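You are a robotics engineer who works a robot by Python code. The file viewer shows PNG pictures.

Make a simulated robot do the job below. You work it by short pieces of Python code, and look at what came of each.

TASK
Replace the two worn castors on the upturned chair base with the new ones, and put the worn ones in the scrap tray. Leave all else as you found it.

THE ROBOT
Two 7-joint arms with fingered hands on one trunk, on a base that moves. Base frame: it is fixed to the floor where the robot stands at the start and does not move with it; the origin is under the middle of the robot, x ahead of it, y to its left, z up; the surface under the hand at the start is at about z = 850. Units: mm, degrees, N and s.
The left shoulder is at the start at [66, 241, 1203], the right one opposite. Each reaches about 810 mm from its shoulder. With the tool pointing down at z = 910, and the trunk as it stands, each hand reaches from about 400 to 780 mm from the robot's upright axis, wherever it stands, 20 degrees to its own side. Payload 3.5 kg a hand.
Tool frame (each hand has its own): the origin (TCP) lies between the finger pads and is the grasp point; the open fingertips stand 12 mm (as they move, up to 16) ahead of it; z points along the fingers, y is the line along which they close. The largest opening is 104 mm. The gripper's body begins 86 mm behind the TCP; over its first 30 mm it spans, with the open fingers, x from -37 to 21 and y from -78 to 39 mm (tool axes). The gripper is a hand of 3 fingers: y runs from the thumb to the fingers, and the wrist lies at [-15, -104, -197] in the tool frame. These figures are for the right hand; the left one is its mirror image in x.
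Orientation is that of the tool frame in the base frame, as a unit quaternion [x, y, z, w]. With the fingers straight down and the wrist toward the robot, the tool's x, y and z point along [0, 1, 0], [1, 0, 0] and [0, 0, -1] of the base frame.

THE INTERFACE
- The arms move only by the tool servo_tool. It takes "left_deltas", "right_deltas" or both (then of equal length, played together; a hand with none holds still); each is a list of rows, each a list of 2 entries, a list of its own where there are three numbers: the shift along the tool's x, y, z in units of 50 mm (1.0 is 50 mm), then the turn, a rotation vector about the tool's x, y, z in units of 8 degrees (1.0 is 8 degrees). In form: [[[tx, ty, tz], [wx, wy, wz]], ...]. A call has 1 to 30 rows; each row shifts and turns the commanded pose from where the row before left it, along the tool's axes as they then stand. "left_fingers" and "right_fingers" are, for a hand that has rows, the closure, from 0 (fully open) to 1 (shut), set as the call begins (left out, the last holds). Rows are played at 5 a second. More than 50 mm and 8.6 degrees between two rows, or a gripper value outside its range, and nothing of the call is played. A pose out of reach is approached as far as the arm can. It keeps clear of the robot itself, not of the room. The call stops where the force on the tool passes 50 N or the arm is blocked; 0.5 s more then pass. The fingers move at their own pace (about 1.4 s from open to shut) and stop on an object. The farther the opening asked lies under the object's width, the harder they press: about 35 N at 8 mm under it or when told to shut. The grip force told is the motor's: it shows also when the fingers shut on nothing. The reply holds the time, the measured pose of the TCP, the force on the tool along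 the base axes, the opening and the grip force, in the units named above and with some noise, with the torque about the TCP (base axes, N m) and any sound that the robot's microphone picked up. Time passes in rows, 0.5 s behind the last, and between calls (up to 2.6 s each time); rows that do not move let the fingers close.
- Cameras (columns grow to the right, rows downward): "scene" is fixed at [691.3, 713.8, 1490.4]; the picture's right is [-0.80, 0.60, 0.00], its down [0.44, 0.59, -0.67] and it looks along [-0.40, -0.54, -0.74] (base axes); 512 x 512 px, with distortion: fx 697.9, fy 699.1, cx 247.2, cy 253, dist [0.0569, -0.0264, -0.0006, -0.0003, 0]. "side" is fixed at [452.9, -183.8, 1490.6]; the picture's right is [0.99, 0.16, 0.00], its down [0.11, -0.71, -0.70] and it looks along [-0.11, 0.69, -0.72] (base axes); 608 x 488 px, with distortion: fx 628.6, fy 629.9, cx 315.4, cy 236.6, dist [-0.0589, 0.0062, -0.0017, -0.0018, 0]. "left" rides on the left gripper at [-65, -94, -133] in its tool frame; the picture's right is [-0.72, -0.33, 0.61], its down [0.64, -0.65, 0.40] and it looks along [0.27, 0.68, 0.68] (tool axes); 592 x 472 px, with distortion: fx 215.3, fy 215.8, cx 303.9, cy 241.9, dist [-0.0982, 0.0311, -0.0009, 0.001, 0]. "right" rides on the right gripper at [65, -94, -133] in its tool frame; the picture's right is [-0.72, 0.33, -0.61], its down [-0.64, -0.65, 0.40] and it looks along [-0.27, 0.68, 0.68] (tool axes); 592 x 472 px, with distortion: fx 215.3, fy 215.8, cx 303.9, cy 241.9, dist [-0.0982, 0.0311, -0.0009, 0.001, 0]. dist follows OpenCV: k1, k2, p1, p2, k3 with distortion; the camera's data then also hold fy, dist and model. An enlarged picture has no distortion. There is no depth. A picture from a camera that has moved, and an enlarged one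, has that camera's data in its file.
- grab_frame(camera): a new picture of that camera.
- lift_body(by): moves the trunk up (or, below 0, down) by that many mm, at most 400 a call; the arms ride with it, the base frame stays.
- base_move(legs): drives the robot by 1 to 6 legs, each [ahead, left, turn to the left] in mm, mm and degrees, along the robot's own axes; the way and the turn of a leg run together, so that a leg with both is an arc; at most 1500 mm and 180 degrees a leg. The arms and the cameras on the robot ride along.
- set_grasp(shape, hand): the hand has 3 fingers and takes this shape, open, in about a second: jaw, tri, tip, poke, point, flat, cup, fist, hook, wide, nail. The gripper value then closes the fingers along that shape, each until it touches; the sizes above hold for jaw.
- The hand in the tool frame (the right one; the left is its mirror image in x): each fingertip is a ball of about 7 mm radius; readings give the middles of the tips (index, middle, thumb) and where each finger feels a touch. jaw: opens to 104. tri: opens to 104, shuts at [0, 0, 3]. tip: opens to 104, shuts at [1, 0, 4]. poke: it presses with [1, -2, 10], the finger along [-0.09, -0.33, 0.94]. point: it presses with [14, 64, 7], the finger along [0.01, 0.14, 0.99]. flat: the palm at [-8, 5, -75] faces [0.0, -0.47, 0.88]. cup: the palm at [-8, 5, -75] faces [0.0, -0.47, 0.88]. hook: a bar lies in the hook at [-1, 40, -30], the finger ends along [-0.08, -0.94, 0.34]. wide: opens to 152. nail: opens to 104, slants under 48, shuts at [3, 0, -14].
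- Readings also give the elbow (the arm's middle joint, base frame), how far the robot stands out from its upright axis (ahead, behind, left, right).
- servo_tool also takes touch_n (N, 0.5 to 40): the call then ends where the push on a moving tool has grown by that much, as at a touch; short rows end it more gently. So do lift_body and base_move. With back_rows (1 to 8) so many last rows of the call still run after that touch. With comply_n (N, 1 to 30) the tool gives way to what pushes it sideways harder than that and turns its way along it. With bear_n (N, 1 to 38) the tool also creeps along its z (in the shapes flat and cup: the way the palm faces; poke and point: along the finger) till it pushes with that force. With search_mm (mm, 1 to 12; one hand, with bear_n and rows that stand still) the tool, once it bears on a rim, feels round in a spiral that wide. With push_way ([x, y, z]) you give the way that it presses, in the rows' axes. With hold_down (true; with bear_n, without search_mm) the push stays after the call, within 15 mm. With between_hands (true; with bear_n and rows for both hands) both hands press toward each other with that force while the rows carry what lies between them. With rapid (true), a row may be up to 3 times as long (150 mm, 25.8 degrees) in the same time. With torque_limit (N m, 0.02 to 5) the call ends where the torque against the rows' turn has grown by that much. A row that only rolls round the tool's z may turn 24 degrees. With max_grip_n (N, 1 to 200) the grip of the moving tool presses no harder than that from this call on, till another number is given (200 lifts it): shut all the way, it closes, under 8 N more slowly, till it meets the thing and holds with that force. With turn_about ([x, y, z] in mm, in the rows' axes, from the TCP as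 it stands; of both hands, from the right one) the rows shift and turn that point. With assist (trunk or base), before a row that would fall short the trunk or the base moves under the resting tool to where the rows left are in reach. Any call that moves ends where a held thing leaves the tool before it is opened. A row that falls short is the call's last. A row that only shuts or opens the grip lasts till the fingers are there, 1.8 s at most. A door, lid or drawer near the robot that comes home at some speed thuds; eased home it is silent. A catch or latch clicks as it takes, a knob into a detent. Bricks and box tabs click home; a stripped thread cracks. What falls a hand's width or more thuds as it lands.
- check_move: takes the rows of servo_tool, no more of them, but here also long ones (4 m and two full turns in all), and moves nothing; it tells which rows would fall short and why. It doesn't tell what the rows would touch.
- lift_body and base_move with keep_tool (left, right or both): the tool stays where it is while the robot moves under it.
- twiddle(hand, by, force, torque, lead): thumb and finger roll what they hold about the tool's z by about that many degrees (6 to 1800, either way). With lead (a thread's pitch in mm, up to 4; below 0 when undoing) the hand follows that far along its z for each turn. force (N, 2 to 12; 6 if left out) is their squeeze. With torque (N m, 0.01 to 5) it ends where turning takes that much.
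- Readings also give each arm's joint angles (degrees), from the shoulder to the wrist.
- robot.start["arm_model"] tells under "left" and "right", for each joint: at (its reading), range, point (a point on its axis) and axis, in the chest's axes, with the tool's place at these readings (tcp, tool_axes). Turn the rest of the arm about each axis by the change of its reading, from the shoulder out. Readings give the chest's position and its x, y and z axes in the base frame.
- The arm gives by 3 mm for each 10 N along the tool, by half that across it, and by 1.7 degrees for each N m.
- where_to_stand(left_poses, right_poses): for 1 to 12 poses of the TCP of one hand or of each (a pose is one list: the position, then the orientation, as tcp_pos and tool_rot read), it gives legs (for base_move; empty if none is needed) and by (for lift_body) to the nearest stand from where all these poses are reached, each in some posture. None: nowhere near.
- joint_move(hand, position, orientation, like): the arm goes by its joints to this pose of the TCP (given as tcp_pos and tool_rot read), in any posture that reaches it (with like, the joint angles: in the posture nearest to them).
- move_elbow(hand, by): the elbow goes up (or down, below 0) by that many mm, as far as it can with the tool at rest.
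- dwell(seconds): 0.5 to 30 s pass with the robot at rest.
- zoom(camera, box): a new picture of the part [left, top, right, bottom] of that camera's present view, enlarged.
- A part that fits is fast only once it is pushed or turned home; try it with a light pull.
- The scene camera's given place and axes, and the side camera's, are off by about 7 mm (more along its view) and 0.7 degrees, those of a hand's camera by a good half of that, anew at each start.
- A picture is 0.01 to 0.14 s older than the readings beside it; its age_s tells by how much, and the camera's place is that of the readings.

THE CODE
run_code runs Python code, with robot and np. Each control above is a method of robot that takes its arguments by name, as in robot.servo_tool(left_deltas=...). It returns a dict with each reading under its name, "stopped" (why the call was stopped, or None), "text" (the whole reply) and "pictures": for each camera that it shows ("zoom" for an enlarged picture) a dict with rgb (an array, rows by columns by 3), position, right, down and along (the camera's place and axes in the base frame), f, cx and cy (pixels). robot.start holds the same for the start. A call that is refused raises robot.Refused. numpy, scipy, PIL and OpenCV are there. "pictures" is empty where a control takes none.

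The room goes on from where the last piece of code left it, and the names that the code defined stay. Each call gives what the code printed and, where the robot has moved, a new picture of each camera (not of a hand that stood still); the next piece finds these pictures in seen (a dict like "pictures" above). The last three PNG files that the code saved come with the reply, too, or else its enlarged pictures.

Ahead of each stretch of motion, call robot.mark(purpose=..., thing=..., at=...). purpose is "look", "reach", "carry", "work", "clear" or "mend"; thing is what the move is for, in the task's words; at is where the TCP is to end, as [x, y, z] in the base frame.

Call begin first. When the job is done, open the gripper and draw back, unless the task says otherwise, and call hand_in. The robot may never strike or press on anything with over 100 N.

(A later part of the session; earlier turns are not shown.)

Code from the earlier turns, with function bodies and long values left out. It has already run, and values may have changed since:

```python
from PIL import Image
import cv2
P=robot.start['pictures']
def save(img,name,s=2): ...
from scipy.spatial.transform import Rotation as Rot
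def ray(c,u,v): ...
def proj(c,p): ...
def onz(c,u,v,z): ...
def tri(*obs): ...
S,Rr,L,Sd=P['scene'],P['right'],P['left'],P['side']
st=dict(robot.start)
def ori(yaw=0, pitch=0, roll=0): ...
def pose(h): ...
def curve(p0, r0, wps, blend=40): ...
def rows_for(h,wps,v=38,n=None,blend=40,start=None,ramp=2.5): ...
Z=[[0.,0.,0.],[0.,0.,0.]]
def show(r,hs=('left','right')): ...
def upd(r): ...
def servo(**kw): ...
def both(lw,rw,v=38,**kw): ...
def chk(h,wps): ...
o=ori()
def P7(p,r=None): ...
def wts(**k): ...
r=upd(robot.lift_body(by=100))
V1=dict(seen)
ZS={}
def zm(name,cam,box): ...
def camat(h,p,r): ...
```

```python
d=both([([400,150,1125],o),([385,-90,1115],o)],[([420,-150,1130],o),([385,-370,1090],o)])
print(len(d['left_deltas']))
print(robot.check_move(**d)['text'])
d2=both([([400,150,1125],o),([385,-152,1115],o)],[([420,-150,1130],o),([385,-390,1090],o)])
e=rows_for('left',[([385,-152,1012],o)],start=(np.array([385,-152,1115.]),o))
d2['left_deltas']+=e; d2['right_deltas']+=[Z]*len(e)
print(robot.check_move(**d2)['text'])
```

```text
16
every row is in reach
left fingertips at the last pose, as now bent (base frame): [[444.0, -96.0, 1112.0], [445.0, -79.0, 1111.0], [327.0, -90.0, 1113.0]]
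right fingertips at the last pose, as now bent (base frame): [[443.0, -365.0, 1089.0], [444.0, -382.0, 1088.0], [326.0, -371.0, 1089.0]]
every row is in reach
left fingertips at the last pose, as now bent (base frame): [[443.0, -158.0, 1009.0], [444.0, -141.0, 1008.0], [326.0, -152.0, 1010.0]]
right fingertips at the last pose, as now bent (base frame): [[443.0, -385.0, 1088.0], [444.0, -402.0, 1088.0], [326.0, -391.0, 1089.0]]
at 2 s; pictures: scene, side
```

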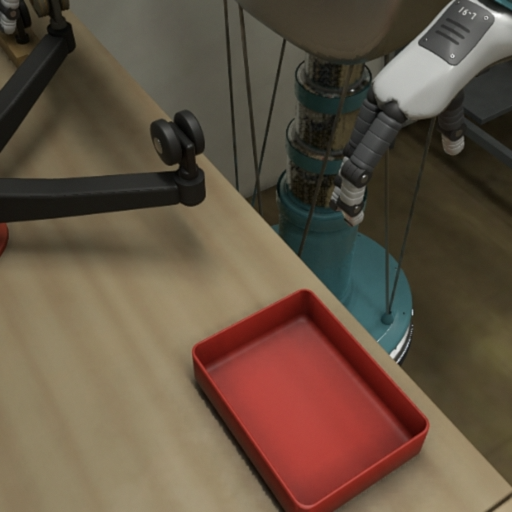

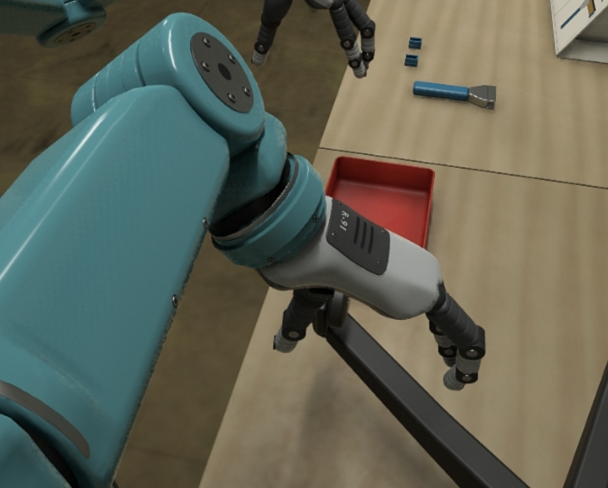

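```python
print('wall foot',onz(S,255,195,0))
robot.mark(purpose='reach',thing='near worn castor',at=[385,-110,1105])
d=both([([400,150,1125],o),([385,-110,1105],o)],[([420,-150,1130],o),([385,-380,1085],o)])
t=robot.check_move(**d)['text'];print(t)
if 'every row' in t: r=servo(**d)
```

```text
wall foot [-278.96 -549.2     0.  ]
every row is in reach
left fingertips at the last pose, as now bent (base frame): [[443.0, -116.0, 1102.0], [444.0, -99.0, 1101.0], [326.0, -110.0, 1103.0]]
right fingertips at the last pose, as now bent (base frame): [[443.0, -374.0, 1084.0], [444.0, -391.0, 1083.0], [326.0, -380.0, 1084.0]]
t 5.0 stopped: stopped in row 14 (right hand): the arm was blocked (forearm on something outside); the commanded pose is now the measured one
left [391.9, 23.4, 1115.5] rot [0.3 0.2 0.2] F [0.8, -0.1, -0.4] T [-0.05, -0.03, 0.0] open 103.5 grip 0.0 elbow [333.5, 308.2, 1261.0] q [84.3, 18.3, -79.7, 125.1, 49.5, -108.5, 95.9]
right [401.0, -273.1, 1107.2] rot [0. 0. 0.] F [-0.8, -0.7, -0.7] T [-0.02, 0.0, 0.01] open 103.7 grip 0.1 elbow [147.1, -523.9, 1319.9] q [107.5, 74.7, -104.8, 138.7, -123.3, 71.4, -109.6]
   left_fingertips: [[-5.6, 58.2, 3.5], [10.8, 58.8, 4.1], [-0.3, -59.2, 2.1]]
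   right_fingertips: [[6.0, 57.8, 2.8], [-10.8, 59.0, 4.5], [0.8, -59.3, 1.6]]
   left joints allow a turn about the tool's z of: [250.0, -120.0]
   right joints allow a turn about the tool's z of: [310.0, -40.0]
   the right forearm leant on something, up to 41 N
   robot x, y, heading: [4.1, -0.9, 0.0]
   chest position: [22.1, 0.5, 1304.5]
   stops so far: 1
   stopped in row 14 (right hand): the arm was blocked (forearm on something outside); the commanded pose is now the measured one
at 5 s; pictures: scene, right, left, side
```

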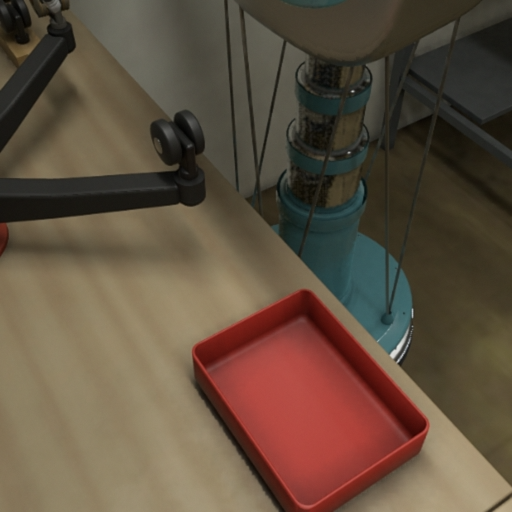

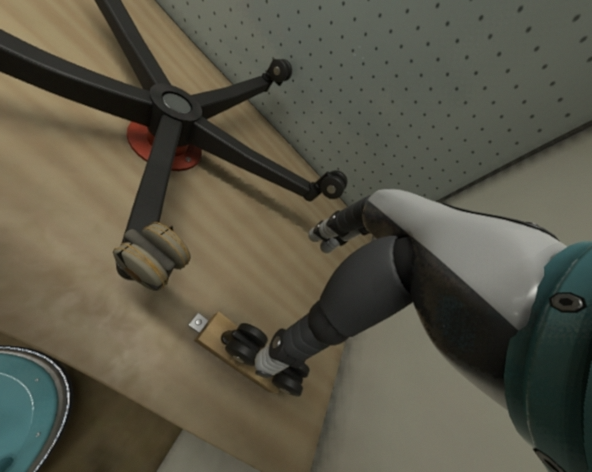

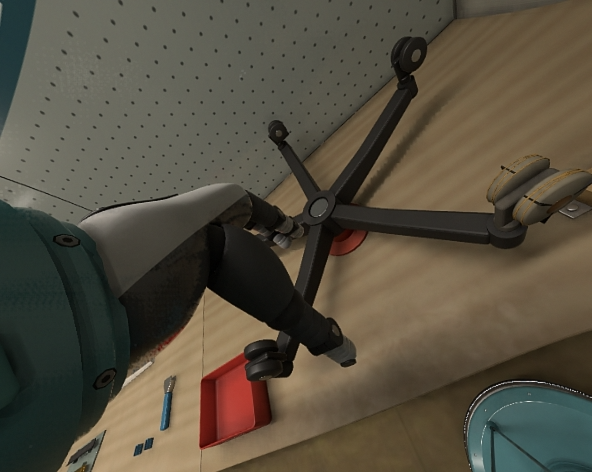

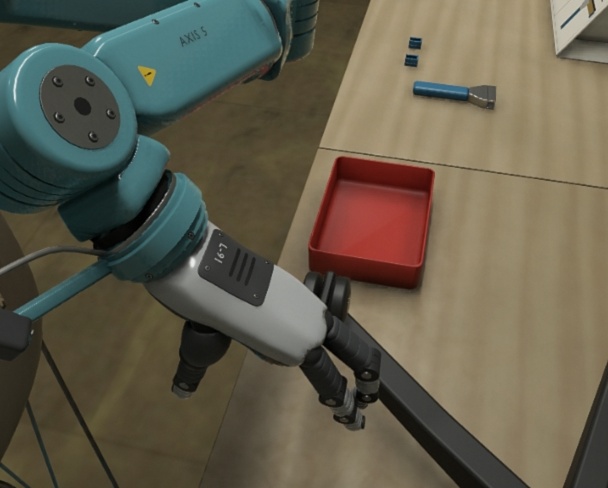

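```python
V2=dict(seen)
zm('r2B','right',[105,210,205,300]); zm('r2N','right',[180,300,320,410]); zm('l2B','left',[472,145,592,255])
c=robot.zoom(camera='scene',box=[0,0,90,90])['pictures']['zoom'];ZS['s2']=c
print('wall line',[onz(V2['right'],u,v,850).round() for u,v in((310,470),(325,410),(342,345))], onz(V2['left'],456,19,850),onz(V2['left'],591,2,850))
print('edge',[onz(V2['right'],u,v,850).round() for u,v in((0,331),(180,431))],[onz(V2['left'],u,v,850).round() for u,v in((591,329),(205,464))])
```

```text
wall line [array([ 291., -561.,  850.]), array([ 383., -563.,  850.]), array([ 525., -569.,  850.])] [ 960.44 -600.45  850.  ] [ 667.72 -570.39  850.  ]
edge [array([288., -91., 850.]), array([ 271., -322.,  850.])] [array([ 284., -150.,  850.]), array([351., 611., 850.])]
at 5 s; pictures: r2B.png, r2N.png, l2B.png
```

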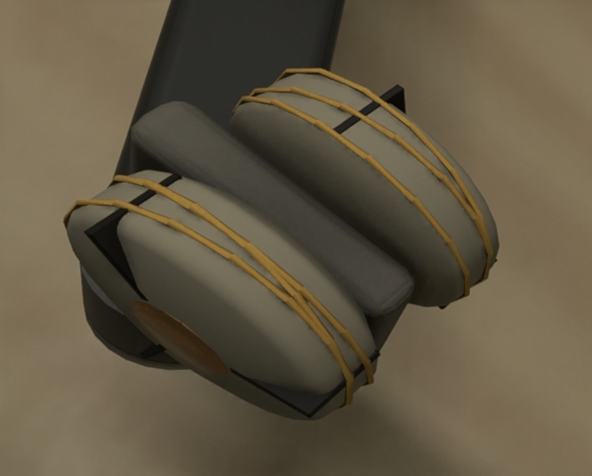

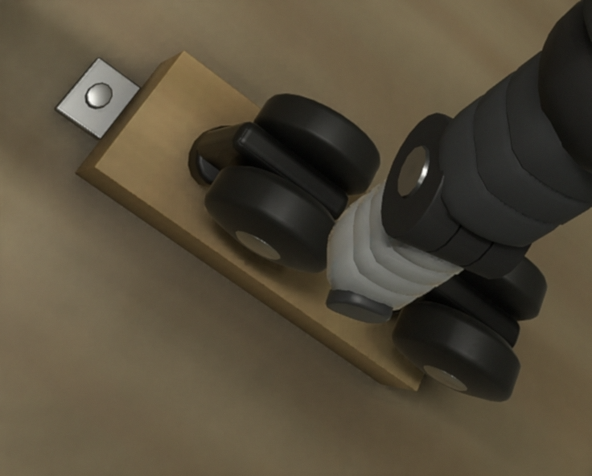

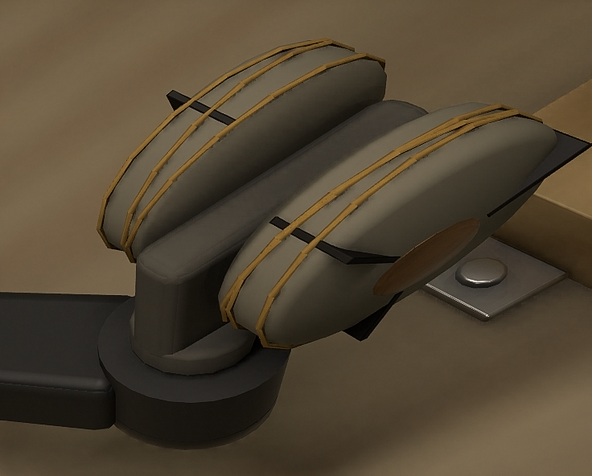

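```python
a,b,n=ZS['r2B'],ZS['l2B'],ZS['r2N']
print('crack1',tri((a,85,233),(b,347,263)))
print('crack1 inner',tri((a,180,177),(b,273,219)))
print('crack2',tri((a,311,417),(b,592,143)))
print('crack3',tri((a,403,87),(b,166,95),(ZS['r1'],366,258)))
print('crack3 inner',tri((a,337,131),(b,235,122),(ZS['r1'],360,322)))
print('cap',tri((a,181,338),(b,428,258)))
print('screw',tri((n,98,95),(b,481,270)))
print('br corner',tri((n,54,109),(b,487,320)))
print('block corner',tri((n,184,51),(ZS['s1'],96,326),(ZS['r1'],214,231)))
print('hub',tri((V1['right'],296,247),(V1['left'],481,41),(V2['right'],177,101),(V2['left'],319,207)))
# arm model
AM=robot.start['arm_model']
def fk(h,q):
    m=AM[h];R=np.eye(3);t=np.zeros(3);pts=[]
    for i in range(7):
        p=np.array(m['point'][i]);ax=np.array(m['axis'][i]);ax=ax/np.linalg.norm(ax)
        pts.append(R@p+t)
        Ri=Rot.from_rotvec(ax*np.radians(q[i]-m['at'][i])).as_matrix()
        t=t+R@(p-Ri@p);R=R@Ri
    return R@np.array(m['tcp'])+t,R@np.array(m['tool_axes']).T,np.array(pts)
from scipy.optimize import least_squares
def chest(stand,bow=3.55,z=1305,x=18.5):
    Rz=Rot.from_euler('z',stand[2],degrees=True)
    return np.array([stand[0],stand[1],0])+Rz.apply([x,0,z]),(Rz*Rot.from_euler('y',bow,degrees=True)).as_matrix()
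def iks(h,p,r,stand,n=25,**k):
    cp,cR=chest(stand,**k);pl=cR.T@(np.array(p)-cp);Rl=cR.T@r.as_matrix()
    rg=np.array(AM[h]['range']);out=[];rs=np.random.RandomState(0)
    def f(q):
        t,R,_=fk(h,q);return np.r_[t-pl,200*Rot.from_matrix(Rl.T@R).as_rotvec()]
    for i in range(n):
        s=least_squares(f,rg[:,0]+(rg[:,1]-rg[:,0])*rs.uniform(.15,.85,7),bounds=(rg[:,0],rg[:,1]),max_nfev=60)
        if s.cost<0.5:
            out.append((min((s.x-rg[:,0]).min(),(rg[:,1]-s.x).min()),s.x.round(),(cR@fk(h,s.x)[2][3]+cp).round()))
    out.sort(key=lambda x:-x[0]);return out
for stand in ((60,110,-20),(40,100,-25)):
  for nm,h,p in (('B','left',[382,-152,1015]),('Bup','left',[382,-152,1100]),('A','left',[746,282,1015]),('Aup','left',[746,282,1100]),('T','left',[440,460,900]),('B','right',[382,-152,1015]),('Bup','right',[382,-152,1100]),('N2','right',[370,-380,930])):
    s=iks(h,p,ori(-4),stand,n=10);print(stand,nm,h,len(s),s[0] if s else None)
```

```text
crack1 (array([ 362.1, -149.6, 1039.5]), [0.4, 0.4])
crack1 inner (array([ 375.9, -151. , 1039.5]), [0.3, 0.3])
crack2 (array([ 359.9, -189.4, 1029.3]), [0.2, 0.2])
crack3 (array([ 408. , -162. , 1044.1]), [0.2, 0.3, 0.5])
crack3 inner (array([ 394.2, -161.3, 1044.5]), [0.3, 0.5, 0.4])
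cap (array([ 361.1, -165.9, 1021.3]), [0.1, 0.1])
screw (array([ 395. , -255.1,  864.9]), [0.9, 0.9])
br corner (array([ 384.1, -245.5,  859.6]), [1.2, 1.2])
block corner (array([ 415.2, -264.7,  890. ]), [5.0, 8.6, 4.3])
hub (array([639.8,  16.5, 956.2]), [4.0, 3.6, 4.4, 5.4])
(60, 110, -20) B left 6 (np.float64(6.871606073309373), array([  72.,  -16.,  -89.,   83.,   34., -108.,  107.]), array([ 387.,  128., 1202.]))
(60, 110, -20) Bup left 6 (np.float64(6.5504439820463), array([  95.,  -16.,  -92.,   86., -122.,  105.,  -65.]), array([ 404.,  121., 1309.]))
(60, 110, -20) A left 9 (np.float64(38.80119476651106), array([ 44.,  40., -24.,  83.,  31., -76.,  29.]), array([ 407.,  437., 1141.]))
(60, 110, -20) Aup left 7 (np.float64(38.24818724889377), array([  82.,   58.,  -74.,   86., -123.,   69., -134.]), array([ 432.,  486., 1273.]))
(60, 110, -20) T left 6 (np.float64(15.695246049519767), array([-18.,  -2.,  52., 128.,  33., -79., -26.]), array([  95.,  367., 1016.]))
(60, 110, -20) B right 8 (np.float64(9.942131214809677), array([ 66.,  50., -81., 134.,  34., -79.,  69.]), array([ 124., -394., 1208.]))
(60, 110, -20) Bup right 8 (np.float64(6.5317877145557475), array([ 72.,  48., -69., 137.,  50., -89.,  66.]), array([ 140., -396., 1234.]))
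(60, 110, -20) N2 right 7 (np.float64(39.59398755934555), array([ 61.,  73., -85., 104.,  53., -34.,  32.]), array([  12., -426., 1242.]))
(40, 100, -25) B left 7 (np.float64(13.319142213939244), array([  84.,   -8.,  -98.,   89., -132.,  102.,  -62.]), array([ 409.,  115., 1250.]))
(40, 100, -25) Bup left 5 (np.float64(14.804686964890237), array([ 101.,   -8.,  -98.,   92., -115.,  100.,  -60.]), array([ 412.,  114., 1337.]))
(40, 100, -25) A left 8 (np.float64(56.1458095956808), array([ 64.,  62., -65.,  82.,  51., -59.,  46.]), array([ 419.,  470., 1234.]))
(40, 100, -25) Aup left 9 (np.float64(53.08709532682592), array([ 95.,  66., -94.,  85.,  65., -61.,  48.]), array([ 423.,  478., 1307.]))
(40, 100, -25) T left 5 (np.float64(16.84668019994198), array([ -7.,  -6.,  67., 125.,  32., -86., -38.]), array([ 132.,  316., 1004.]))
(40, 100, -25) B right 7 (np.float64(18.687209403326122), array([ 66.,  39., -79., 125.,  36., -79.,  64.]), array([ 108., -382., 1192.]))
(40, 100, -25) Bup right 7 (np.float64(15.576837731983431), array([ 107.,   38., -106.,  128.,   57.,  -66.,   79.]), array([ 128., -389., 1356.]))
(40, 100, -25) N2 right 7 (np.float64(46.17265774204404), array([ 54.,  60., -71.,  98.,  54., -42.,  24.]), array([  -4., -418., 1200.]))
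at 5 s; pictures: none, as the robot has not moved
```

```python
robot.mark(purpose='mend',thing='right elbow clear of the side wall',at=[402,-42,1115])
r=upd(robot.base_move(legs=[[0,40,0],[22,68,-25]]));show(r)
```

```text
t 7.3 stopped: None
left [399.5, -43.6, 1114.1] rot [  0.3   0.  -24.9] F [0.0, -0.3, -0.3] T [0.02, 0.0, 0.02] open 103.5 grip 0.1 elbow [468.6, 239.8, 1260.0] q [84.2, 18.3, -79.6, 125.0, 49.3, -108.6, 95.7]
right [282.6, -316.1, 1106.2] rot [  0.   -0.2 -25.1] F [-0.7, -0.8, 0.0] T [0.02, -0.01, -0.02] open 103.7 grip 0.1 elbow [-53.6, -438.4, 1324.1] q [107.4, 75.0, -104.8, 138.8, -123.4, 71.3, -109.7]
   left_fingertips: [[-5.6, 58.2, 3.5], [10.8, 58.8, 4.1], [-0.3, -59.2, 2.1]]
   right_fingertips: [[6.0, 57.8, 2.8], [-10.8, 59.0, 4.5], [0.8, -59.3, 1.6]]
   the right forearm leant on something, up to 12 N
   robot x, y, heading: [33.3, 100.6, -24.9]
   chest position: [55.4, 92.3, 1303.7]
   stops so far: 1
at 7 s; pictures: scene, right, left, side
```

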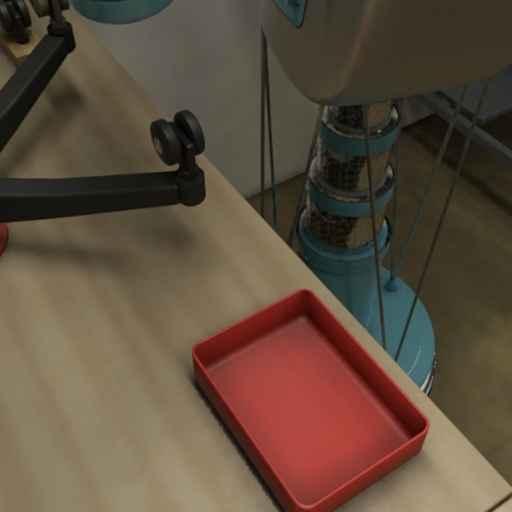

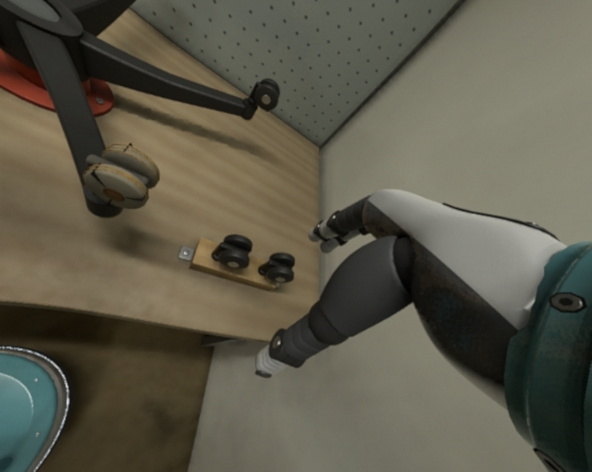

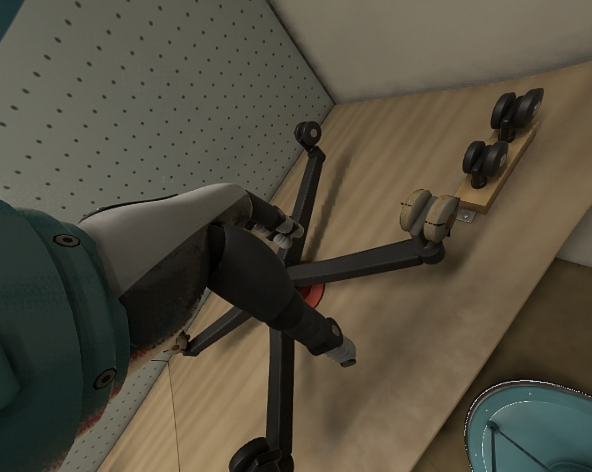

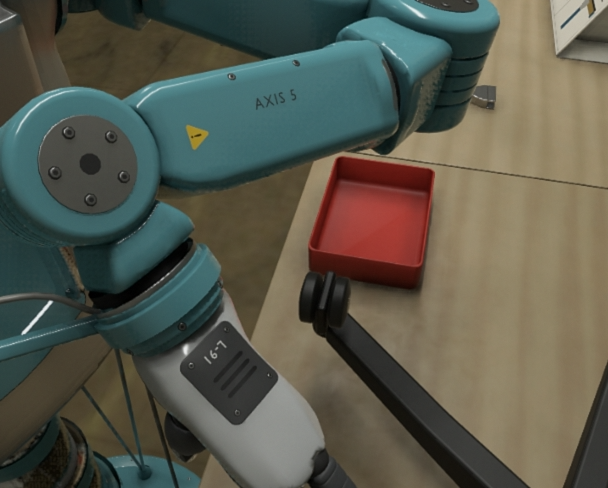

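```python
V3=dict(seen)
zm('r3B','right',[70,135,170,225]); zm('l3B','left',[385,178,490,270]); zm('r3N','right',[172,215,302,310]);
```

```text
at 7 s; pictures: r3B.png, l3B.png, r3N.png
```

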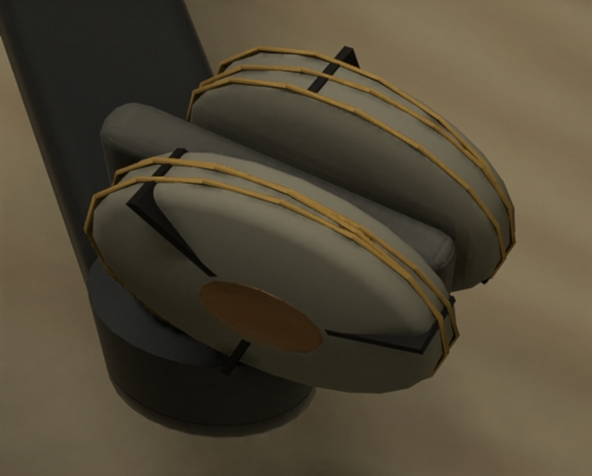

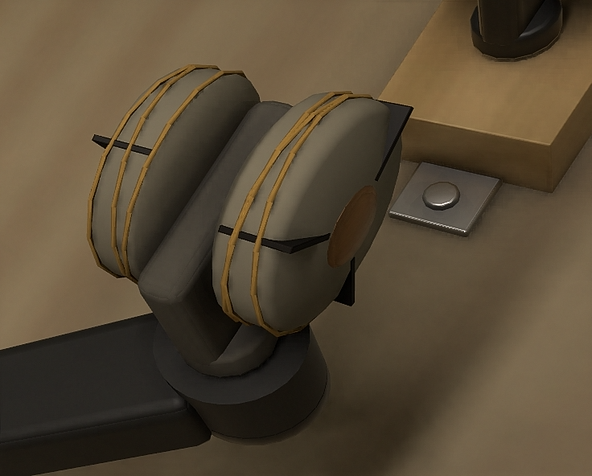

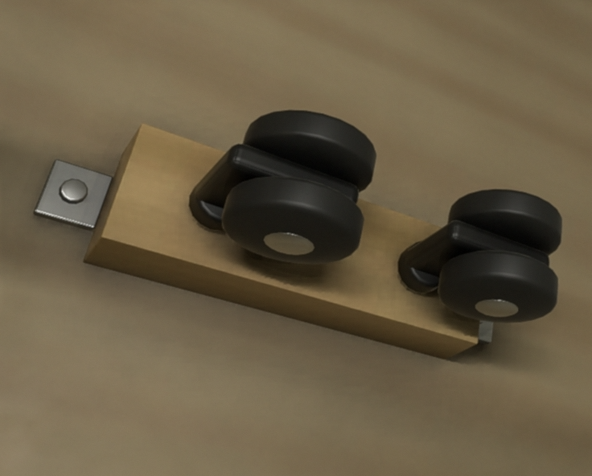

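```python
zm('l3N','left',[440,80,570,225]); zm('l3F','left',[280,110,340,170]); zm('r3F','right',[232,70,292,125]);
```

```text
at 7 s; pictures: l3N.png, l3F.png, r3F.png
```

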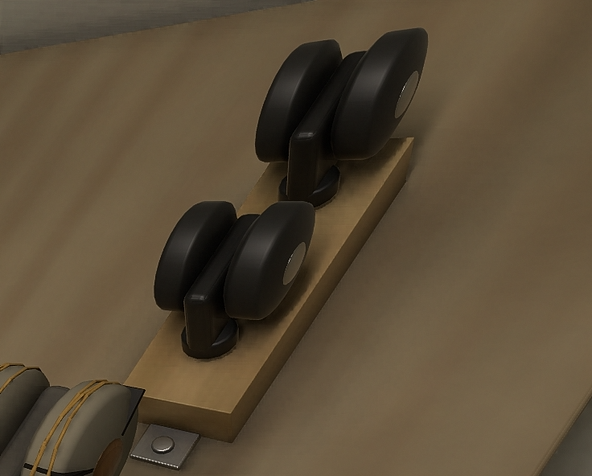

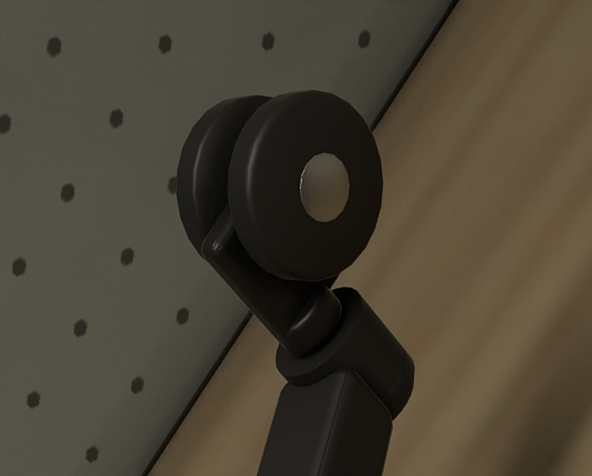

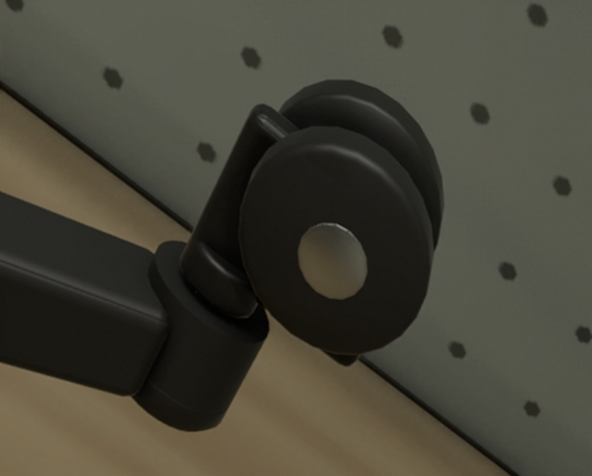

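```python
IM={}
def reg(name,c,cam,grp): IM[name]=(c,cam,grp)
reg('S0',S,'scene',0);reg('Sd0',Sd,'side',0);reg('R0',Rr,'right',0);reg('L0',L,'left',0)
for i,V in((1,V1),(2,V2),(3,V3)):
    reg(f'R{i}',V['right'],'right',int(i==3));reg(f'L{i}',V['left'],'left',int(i==3))
for k in ZS: reg(k,ZS[k],{'r':'right','l':'left','s':'scene'}[k[0]],int(k[1]=='3'))
OBS={
'Bc1':[('r2B',85,233),('l2B',347,263),('r3B',127,204),('l3B',294,252)],
'Bc1i':[('r2B',180,177),('l2B',273,219),('r3B',183,150),('l3B',219,229)],
'Bc2':[('r2B',311,417),('l2B',592,143),('r3B',422,353),('l3B',413,108)],
'Bc3':[('r2B',403,87),('l2B',166,95),('r1',366,258),('r3B',350,46),('l3B',92,138)],
'Bc3i':[('r2B',337,131),('l2B',235,122),('r1',360,322),('r3B',312,91),('l3B',150,152)],
'Bcap':[('r2B',181,338),('l2B',428,258),('r3B',261,317),('l3B',352,225)],
'screw':[('r2N',98,95),('l2B',481,270),('r3N',73,190),('l3B',441,195),('l3N',163,444)],
'br1':[('r2N',54,109),('l2B',487,320),('r3N',34,213),('l3B',467,234),('l3N',179,468)],
'br2':[('r2N',100,58),('r3N',56,160),('l3B',389,214)],
'blkFL':[('r2N',184,51),('s1',96,326),('r1',214,231),('r3N',142,124)],
'blkNL':[('r2N',94,173),('r3N',102,237),('l3B',549,146),('l3N',230,414)],
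'blkNLb':[('r2N',76,174),('r3N',83,261),('l3B',552,193),('l3N',232,443)],
'blkNR':[('r2N',417,390),('r3N',479,343),('l3N',413,138)],
'N1cap':[('r2N',259,246),('r3N',289,243),('l3N',295,264)],
'N2cap':[('r2N',445,378),('r3N',497,307),('l3N',407,95)],
'N1fork':[('r2N',243,140),('r3N',238,158),('l3N',198,297)],
'N2fork':[('r3N',456,236),('l3N',302,137)],
'Fcap':[('l3F',325,187),('r3F',333,261),('L2',416.5,55),('R2',331,188.5)],
'hub':[('R1',296,247),('L1',481,41),('R2',177,101),('L2',319,207)],
'Acap':[('R1',228,108.5),('l1',318,217),('R0',252,56),('L0',306.5,74)],
}
CAMS=['left','right','scene','side']
CAL={k:np.zeros(6) for k in CAMS}; GRP={0:np.zeros(3),1:np.zeros(3)}; REF=1
def corr(c,cam,grp=None,cal=None,g=None):
    x=(cal or CAL)[cam];M=np.stack([c['right'],c['down'],c['along']],1)
    U,_,Vt=np.linalg.svd(M);M=U@Vt
    pos=np.array(c['position'])+M@x[:3];M=M@Rot.from_rotvec(np.radians(x[3:])).as_matrix()
    if grp is not None and cam in('left','right'):
        e=(g or GRP)[grp];Rz=Rot.from_euler('z',e[2],degrees=True).as_matrix();pos=Rz@pos+[e[0],e[1],0];M=Rz@M
    d=dict(c);d.update(position=pos,right=M[:,0],down=M[:,1],along=M[:,2]);return d
PT={}
def bundle(verbose=True):
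    global CAL,GRP
    names=list(OBS);gs=[g for g in GRP if g!=REF]
    x0=np.r_[np.concatenate([CAL[k] for k in CAMS]),np.concatenate([GRP[g] for g in gs]),np.concatenate([tri(*[(IM[i][0],u,v) for i,u,v in OBS[n]])[0] for n in names])]
    def un(x):
        cal={k:x[6*i:6*i+6] for i,k in enumerate(CAMS)};g={REF:np.zeros(3)}
        for i,k in enumerate(gs): g[k]=x[24+3*i:27+3*i]
        return cal,g,x[24+3*len(gs):].reshape(-1,3)
    used=set(i for n in names for i,_,_ in OBS[n])
    def f(x,rep=False):
        cal,g,pts=un(x);res=[];cc={i:corr(*IM[i],cal,g) for i in used}
        for n,p in zip(names,pts):
            for i,u,v in OBS[n]:
                c=cc[i];dist=np.dot(p-c['position'],c['along']);e=(proj(c,p)-[u,v])*dist/c['f']
                sg=np.hypot(0.4,1.2*dist/c['f']);res+=list(e/sg)
                if rep and np.linalg.norm(e/sg)>1.5: print(n,i,e.round(1))
        for k in CAMS:
            s=(2.5,.3) if k in('left','right') else (5,.5);res+=list(cal[k][:3]/s[0])+list(cal[k][3:]/s[1])
        for k in gs: res+=list(g[k]/[3,3,.3])
        return np.array(res+EXTRA(cal,dict(zip(names,pts))))
    s=least_squares(f,x0,loss='soft_l1');CAL,GRP,pts=un(s.x);PT.update(zip(names,pts))
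    if verbose:
        f(s.x,True);print('cost',s.cost);print(CAL,GRP)
        for n in names: print(n,PT[n].round(1))
def EXTRA(cal,pts): return []
bundle()
```

```text
Bc3i r2B [-0.1  0.7]
Bc3i l2B [-0.9 -0.2]
Bcap r3B [ 0.3 -0.8]
screw r3N [-0.1 -1.1]
br1 r3N [-0.  -1.2]
blkFL r2N [-0.1  1.1]
blkNL r2N [ 0.6 -1.7]
N1fork l3N [1.  0.5]
Fcap l3F [-1.2 -0.9]
Fcap r3F [-1.1  0.6]
Fcap R2 [-0.6  4. ]
hub R2 [-0.4  3.7]
hub L2 [-4.6  2.6]
Acap R1 [-2.5  2.6]
cost 39.944330556319606
{'left': array([ 1.04,  1.51, -0.51,  0.06, -0.46, -0.1 ]), 'right': array([ 0.7 , -1.74,  0.05, -0.2 , -0.29,  0.12]), 'scene': array([-1.65,  0.69, -0.34, -0.11, -0.42, -0.13]), 'side': array([ 0.,  0.,  0., -0.,  0.,  0.])} {1: array([0., 0., 0.]), 0: array([-1.86,  0.85,  0.05])}
Bc1 [ 360.5 -147.  1039.3]
Bc1i [ 374.6 -148.4 1039.1]
Bc2 [ 358.6 -187.  1028.1]
Bc3 [ 406.4 -159.6 1044. ]
Bc3i [ 392.7 -158.9 1044.2]
Bcap [ 359.8 -163.3 1020.9]
screw [ 394.5 -253.   861.2]
br1 [ 383.4 -243.1  857.2]
br2 [ 407.2 -245.3  854.9]
blkFL [ 417.6 -267.1  884.8]
blkNL [ 370.  -265.   880.7]
blkNLb [ 370.  -264.8  852.8]
blkNR [ 362.4 -427.8  875.7]
N1cap [ 368.7 -321.2  917.9]
N2cap [ 364.  -412.4  916.1]
N1fork [ 392.2 -294.7  926.9]
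N2fork [ 390.5 -390.   919. ]
Fcap [ 687.4 -291.7 1020.4]
hub [638.7  20.5 956.2]
Acap [ 723.4  285.2 1018.5]
at 7 s; pictures: none, as the robot has not moved
```

```python
oB=ori(-3.7)
robot.mark(purpose='reach',thing='near worn castor',at=[383.6,-160,1070])
d=both([([383.6,-160,1070],oB)],[([388,-405,1010],ori(-3.5))],v=32)
t=robot.check_move(**d)['text'];print(t,len(d['left_deltas']))
e=rows_for('left',[([383.6,-160,1018],oB),([383.6,-160,1110],oB)],start=(np.array([383.6,-160,1070.]),oB),blend=1)
t2=robot.check_move(left_deltas=d['left_deltas']+e,right_deltas=d['right_deltas']+[Z]*len(e))['text'];print(t2)
if 'every row' in t and 'every row' in t2: r=servo(**d,left_fingers=0.22,right_fingers=0.22)
```

```text
every row is in reach
left fingertips at the last pose, as now bent (base frame): [[443.0, -170.0, 1067.0], [445.0, -153.0, 1066.0], [326.0, -156.0, 1068.0]]
right fingertips at the last pose, as now bent (base frame): [[446.0, -403.0, 1007.0], [446.0, -420.0, 1006.0], [329.0, -402.0, 1008.0]] 7
every row is in reach
left fingertips at the last pose, as now bent (base frame): [[443.0, -170.0, 1107.0], [445.0, -153.0, 1106.0], [326.0, -156.0, 1108.0]]
right fingertips at the last pose, as now bent (base frame): [[446.0, -403.0, 1007.0], [446.0, -420.0, 1006.0], [329.0, -402.0, 1008.0]]
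t 9.2 stopped: None
left [385.4, -161.0, 1070.1] rot [ 0.1  0.2 -3.4] F [-0.5, 0.9, 0.3] T [-0.01, 0.03, 0.03] open 83.2 grip 0.0 elbow [409.9, 109.3, 1287.1] q [91.0, -8.8, -93.8, 89.1, 54.9, -104.5, 116.3]
right [388.0, -405.6, 1009.8] rot [ 0.1  0.4 -3.5] F [-0.1, 0.6, -0.8] T [0.01, -0.02, -0.01] open 83.3 grip 0.1 elbow [19.0, -435.0, 1299.9] q [95.8, 61.1, -110.6, 96.4, -104.9, 36.3, -157.6]
   left_fingertips: [[-5.8, 47.8, 3.7], [10.9, 48.6, 3.8], [0.7, -48.8, 2.7]]
   right_fingertips: [[6.1, 47.7, 3.9], [-10.4, 47.8, 3.8], [-0.6, -48.5, 3.3]]
   left joints allow a turn about the tool's z of: [180.0, -40.0]
   right joints allow a turn about the tool's z of: [170.0, 0.0]
   robot x, y, heading: [33.4, 100.8, -24.9]
   chest position: [55.3, 91.2, 1302.7]
   stops so far: 1
at 9 s; pictures: scene, right, left, side
```

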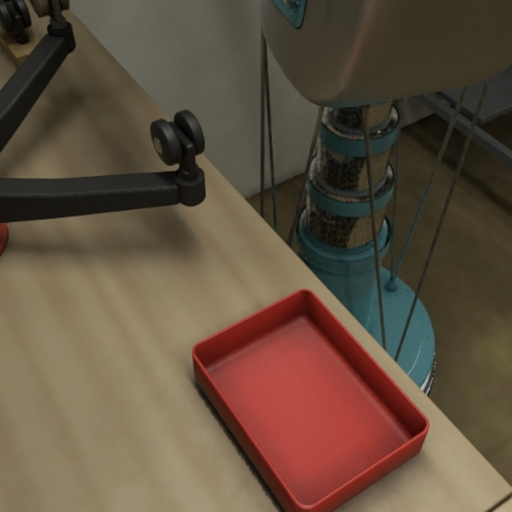

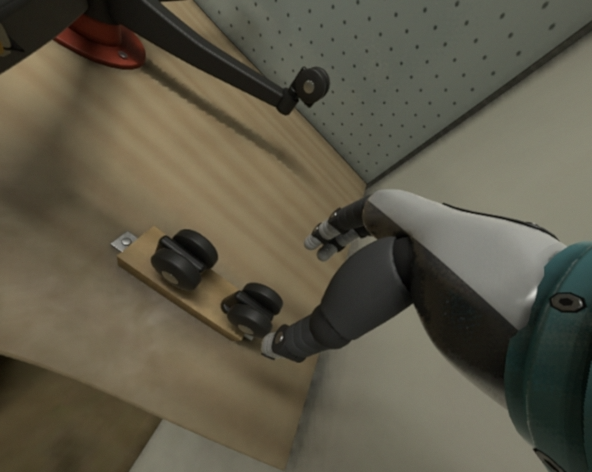

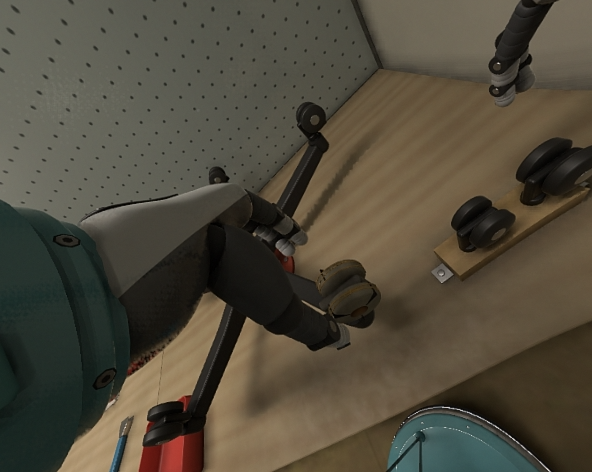

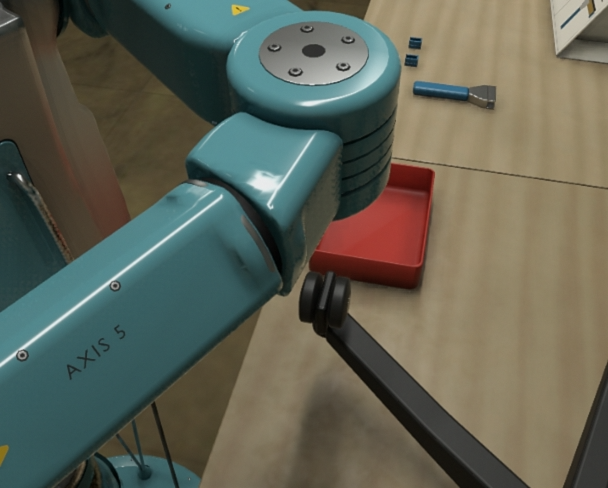

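```python
V4=dict(seen)
zm('l4B','left',[280,235,405,355]); zm('l4N','left',[422,130,592,295]); zm('r4N','right',[105,210,305,365]);
for k in('l4B','l4N','r4N'): reg(k,ZS[k],{'r':'right','l':'left'}[k[0]],1)
reg('R4',V4['right'],'right',1);reg('L4',V4['left'],'left',1)
for k in('l4B','l4N','r4N','R4','L4'):
    c=corr(*IM[k]);print(k,{n:proj(c,p).round().tolist() for n,p in PT.items() if 0<proj(c,p)[0]<592 and 0<proj(c,p)[1]<476})
```

```text
l4B {'Bc1': [247.0, 338.0], 'Bc1i': [224.0, 281.0], 'Bc2': [413.0, 244.0], 'Bc3': [190.0, 145.0], 'Bc3i': [211.0, 187.0], 'Bcap': [343.0, 311.0]}
l4N {'screw': [97.0, 414.0], 'br1': [99.0, 444.0], 'br2': [67.0, 410.0], 'blkFL': [74.0, 350.0], 'blkNL': [155.0, 423.0], 'blkNLb': [161.0, 440.0], 'blkNR': [539.0, 174.0], 'N1cap': [273.0, 307.0], 'N2cap': [526.0, 138.0], 'N1fork': [157.0, 308.0], 'N2fork': [377.0, 151.0]}
r4N {'screw': [65.0, 99.0], 'br1': [14.0, 108.0], 'br2': [73.0, 72.0], 'blkFL': [151.0, 56.0], 'blkNL': [39.0, 146.0], 'blkNLb': [41.0, 171.0], 'blkNR': [411.0, 378.0], 'N1cap': [204.0, 207.0], 'N2cap': [422.0, 348.0], 'N1fork': [184.0, 99.0], 'N2fork': [409.0, 255.0]}
R4 {'screw': [123.0, 241.0], 'br1': [107.0, 244.0], 'br2': [126.0, 231.0], 'blkFL': [151.0, 226.0], 'blkNL': [115.0, 257.0], 'blkNLb': [116.0, 265.0], 'blkNR': [241.0, 341.0], 'N1cap': [168.0, 279.0], 'N2cap': [244.0, 330.0], 'N1fork': [161.0, 241.0], 'N2fork': [239.0, 297.0], 'Fcap': [306.0, 85.0]}
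L4 {'Bc1': [331.0, 323.0], 'Bc1i': [325.0, 308.0], 'Bc2': [374.0, 298.0], 'Bc3': [317.0, 273.0], 'Bc3i': [322.0, 284.0], 'Bcap': [356.0, 315.0], 'screw': [439.0, 275.0], 'br1': [440.0, 285.0], 'br2': [430.0, 273.0], 'blkFL': [432.0, 252.0], 'blkNL': [459.0, 278.0], 'blkNLb': [461.0, 283.0], 'blkNR': [589.0, 190.0], 'N1cap': [498.0, 236.0], 'N2cap': [585.0, 177.0], 'N1fork': [460.0, 237.0], 'N2fork': [531.0, 182.0], 'Fcap': [313.0, 121.0], 'hub': [239.0, 262.0], 'Acap': [156.0, 297.0]}
at 9 s; pictures: l4B.png, l4N.png, r4N.png
```

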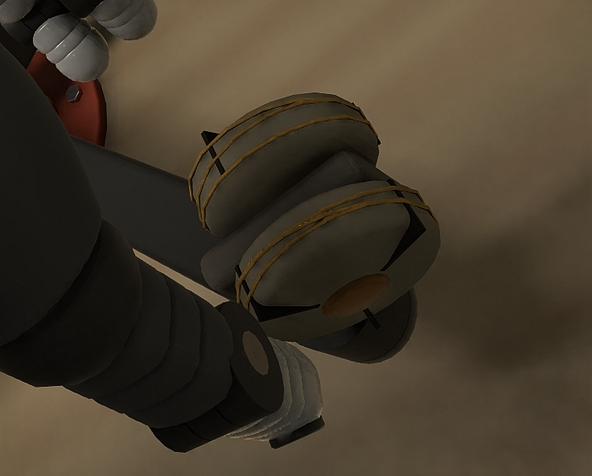

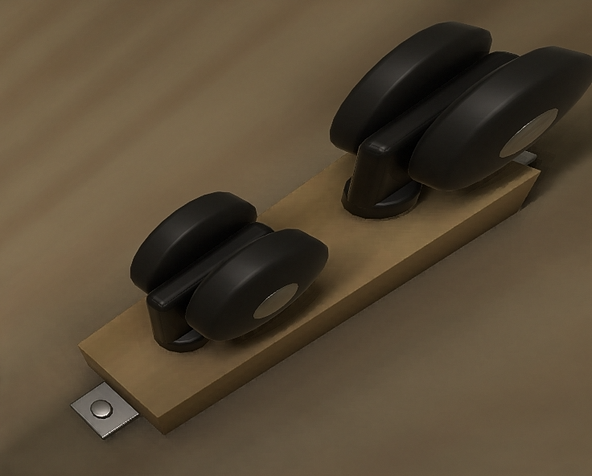

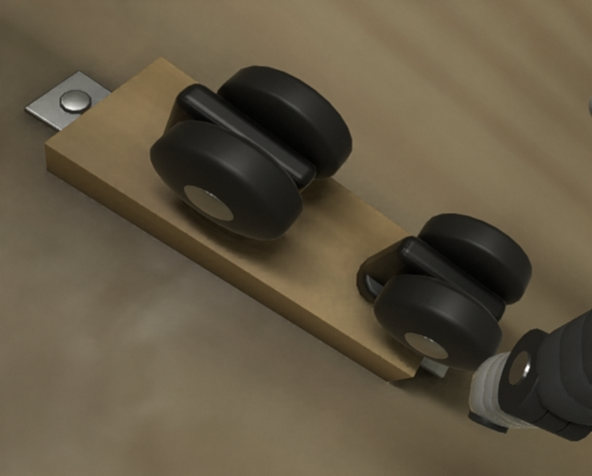

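```python
def add(im,**k):
    for n,(u,v) in k.items(): OBS.setdefault(n,[]).append((im,u,v))
add('l4B',Bc1=(260,322),Bc1i=(237,267),Bc2=(426,229),Bc3=(201,132),Bc3i=(223,173),Bcap=(356,295))
add('l4N',screw=(101,409),br1=(103,439),br2=(70,405),blkFL=(78,345),blkNL=(160,419),blkNLb=(164,434),blkNR=(541,171),N1cap=(275,301),N2cap=(528,133),N1fork=(157,301),N2fork=(375,146))
add('r4N',screw=(75,101),br1=(24,110),br2=(79,71),blkFL=(162,57),blkNL=(46,145),blkNLb=(47,171),blkNR=(414,377),N1cap=(209,203),N2cap=(426,345),N1fork=(189,97),N2fork=(410,248))
for k in('L4','l4B','l4N','R4','r4N','L3','l3B','l3N','l3F','R3','r3B','r3N','r3F','L2','l2B','R2','r2B','r2N'): print(k,IM[k][0]['position'],IM[k][0]['along'],IM[k][0].get('age_s'))
PN={}
def bundle(verbose=True):
    global CAL,GRP
    names=list(OBS);gs=[g for g in GRP if g!=REF]
    used=sorted(set(i for n in names for i,_,_ in OBS[n]));hu=[i for i in used if IM[i][1] in('left','right')]
    n0=24+3*len(gs);n1=n0+6*len(hu)
    x0=np.r_[np.concatenate([CAL[k] for k in CAMS]),np.concatenate([GRP[g] for g in gs]),np.zeros(6*len(hu)),np.concatenate([tri(*[(IM[i][0],u,v) for i,u,v in OBS[n]])[0] for n in names])]
    by={i:[(j,u,v) for j,n in enumerate(names) for ii,u,v in OBS[n] if ii==i] for i in used}
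    by={i:np.array(b) for i,b in by.items()}
    def un(x):
        cal={k:x[6*i:6*i+6] for i,k in enumerate(CAMS)};g={REF:np.zeros(3)}
        for i,k in enumerate(gs): g[k]=x[24+3*i:27+3*i]
        return cal,g,dict(zip(hu,x[n0:n1].reshape(-1,6))),x[n1:].reshape(-1,3)
    def f(x,rep=False):
        cal,g,pn,pts=un(x);res=[]
        for i in used:
            c0,cam,gr=IM[i];c=corr(c0,cam,gr,{cam:cal[cam]+pn.get(i,0)},g);b=by[i];p=pts[b[:,0].astype(int)]
            dist=(p-c['position'])@c['along'];e=(proj(c,p)-b[:,1:])*(dist/c['f'])[:,None]
            sg=np.hypot(0.2,1.2*dist/c['f']);res+=list((e/sg[:,None]).ravel())
            if rep:
                for j,ee,s_ in zip(b[:,0],e,sg):
                    if np.linalg.norm(ee/s_)>2: print(names[int(j)],i,ee.round(1))
        for k in CAMS:
            s=(2.5,.3) if k in('left','right') else (5,.5);res+=list(cal[k][:3]/s[0])+list(cal[k][3:]/s[1])
        for k in gs: res+=list(g[k]/[2,2,.2])
        for i in hu: res+=list(pn[i]/np.array([.5,.5,.5,.1,.1,.1])/(4 if i in('R2','L2','L4','R4') else 1))
        return np.array(res+EXTRA(cal,dict(zip(names,pts))))
    s=least_squares(f,x0,loss='soft_l1',max_nfev=25);CAL,GRP,pn,pts=un(s.x);PT.update(zip(names,pts));PN.update(pn)
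    if verbose:
        f(s.x,True);print('cost',s.cost);print(CAL,GRP)
        for n in names: print(n,PT[n].round(1))
        for i in hu: print(i,pn[i].round(2))
bundle()
```

```text
L4 [ 286.6 -219.6 1202.7] [ 0.7   0.23 -0.68] 0.042
l4B [ 286.6 -219.6 1202.7] [ 0.7   0.23 -0.68] 0.042
l4N [ 286.6 -219.6 1202.7] [ 0.7   0.23 -0.68] 0.042
R4 [ 300.5 -336.  1143.3] [ 0.66 -0.31 -0.69] 0.014
r4N [ 300.5 -336.  1143.3] [ 0.66 -0.31 -0.69] 0.014
L3 [ 287.6  -62.9 1245.4] [ 0.73 -0.04 -0.68] 0.022
l3B [ 287.6  -62.9 1245.4] [ 0.73 -0.04 -0.68] 0.022
l3N [ 287.6  -62.9 1245.4] [ 0.73 -0.04 -0.68] 0.022
l3F [ 287.6  -62.9 1245.4] [ 0.73 -0.04 -0.68] 0.022
R3 [ 223.9 -218.3 1238.4] [ 0.51 -0.53 -0.68] 0.028
r3B [ 223.9 -218.3 1238.4] [ 0.51 -0.53 -0.68] 0.028
r3N [ 223.9 -218.3 1238.4] [ 0.51 -0.53 -0.68] 0.028
r3F [ 223.9 -218.3 1238.4] [ 0.51 -0.53 -0.68] 0.028
L2 [ 297.8  -41.9 1246.8] [ 0.68  0.27 -0.68] 0.036
l2B [ 297.8  -41.9 1246.8] [ 0.68  0.27 -0.68] 0.036
R2 [ 308.6 -206.2 1238.8] [ 0.69 -0.27 -0.68] 0.042
r2B [ 308.6 -206.2 1238.8] [ 0.69 -0.27 -0.68] 0.042
r2N [ 308.6 -206.2 1238.8] [ 0.69 -0.27 -0.68] 0.042
N1fork l4N [1.2 0.5]
blkNL r2N [ 0.2 -1.8]
N2fork r3N [-0.2 -1.9]
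cost 37.528010909848184
{'left': array([-2.07,  2.33, -0.29,  0.09, -0.57, -0.22]), 'right': array([ 0.04, -2.9 ,  2.26, -0.05, -0.26,  0.15]), 'scene': array([-2.07,  1.42, -0.28, -0.28, -0.59, -0.2 ]), 'side': array([-0.,  0., -0., -0., -0.,  0.])} {1: array([0., 0., 0.]), 0: array([-0.44,  0.55, -0.06])}
Bc1 [ 364.3 -146.9 1036.8]
Bc1i [ 378.5 -148.3 1036.7]
Bc2 [ 362.3 -187.3 1025.9]
Bc3 [ 410.8 -159.5 1041.9]
Bc3i [ 396.9 -158.9 1042.1]
Bcap [ 363.6 -163.5 1018.2]
screw [ 398.7 -253.9  857.6]
br1 [ 387.6 -243.9  853.4]
br2 [ 410.8 -245.3  854.1]
blkFL [ 422.5 -267.9  881.3]
blkNL [ 373.5 -265.3  879.4]
blkNLb [ 373.5 -265.1  851.4]
blkNR [ 365.2 -426.4  877.5]
N1cap [ 371.8 -320.9  918.6]
N2cap [ 366.9 -411.3  917.8]
N1fork [ 395.5 -294.5  927. ]
N2fork [ 393.  -386.6  923.3]
Fcap [ 696.9 -293.1 1017.8]
hub [643.3  20.4 955.5]
Acap [ 732.   285.8 1018.2]
L0 [-0.03  0.02  0.02 -0.01 -0.01 -0.01]
L1 [-0.05 -0.02  0.03 -0.   -0.02 -0.02]
L2 [-0.42  0.32 -0.01 -0.09 -0.13 -0.02]
R0 [ 0.05 -0.01  0.01  0.    0.01  0.01]
R1 [-0.    0.08 -0.   -0.02  0.   -0.01]
R2 [-0.08  0.74  0.13 -0.24  0.01 -0.1 ]
l1 [ 0.02 -0.02 -0.02  0.01  0.01  0.  ]
l2B [-0.26  0.03  0.27 -0.   -0.01  0.01]
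l3B [ 0.26 -0.1  -0.37  0.03  0.01  0.01]
l3F [-0.05 -0.04 -0.02  0.01 -0.02 -0.01]
l3N [ 0.07 -0.01 -0.16 -0.01  0.04 -0.03]
l4B [-0.06  0.14  0.11 -0.02 -0.01  0.01]
l4N [ 0.06  0.04  0.09  0.   -0.02  0.01]
r1 [-0.16 -0.05  0.06  0.06 -0.04  0.03]
r2B [ 0.08  0.29 -0.14 -0.03 -0.01 -0.04]
r2N [ 0.18  0.04 -0.08 -0.07  0.02 -0.05]
r3B [ 0.12 -0.47  0.23  0.04  0.05  0.03]
r3F [-0.06  0.04  0.01 -0.01 -0.02 -0.02]
r3N [-0.04 -0.29  0.2   0.06  0.01  0.06]
r4N [-0.15  0.12 -0.22 -0.01 -0.05  0.  ]
at 9 s; pictures: none, as the robot has not moved
```

```python
def tipsw(h):
    p,r=pose(h);return p+r.apply(np.array(st[h+'_fingertips']))
def circ(img,c,p,rad,col):
    d=p-c['position'];D=np.linalg.norm(d);d=d/D;a=np.cross(d,[0,0,1.]);a/=np.linalg.norm(a);b=np.cross(d,a)
    t=np.linspace(0,2*np.pi,40);q=proj(c,p+rad*(np.outer(np.cos(t),a)+np.outer(np.sin(t),b)))
    cv2.polylines(img,[np.int32(q*16)],True,col,1,cv2.LINE_AA,4)
outs=[]
for h,box in(('left',[255,205,325,275]),('left',[305,305,375,375]),('right',[285,205,355,275]),('right',[240,310,310,380])):
    c=robot.zoom(camera=h,box=box)['pictures']['zoom'];img=np.clip(c['rgb']*1.5,0,255).astype(np.uint8)
    for p in tipsw(h):
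        circ(img,c,p,7,(255,0,0));circ(img,corr(c,h),p,7,(0,255,0))
    outs.append(img)
Image.fromarray(np.vstack([np.hstack(outs[:2]),np.hstack(outs[2:])])).save('t.png')
```

```text
at 9 s; pictures: t.png
```

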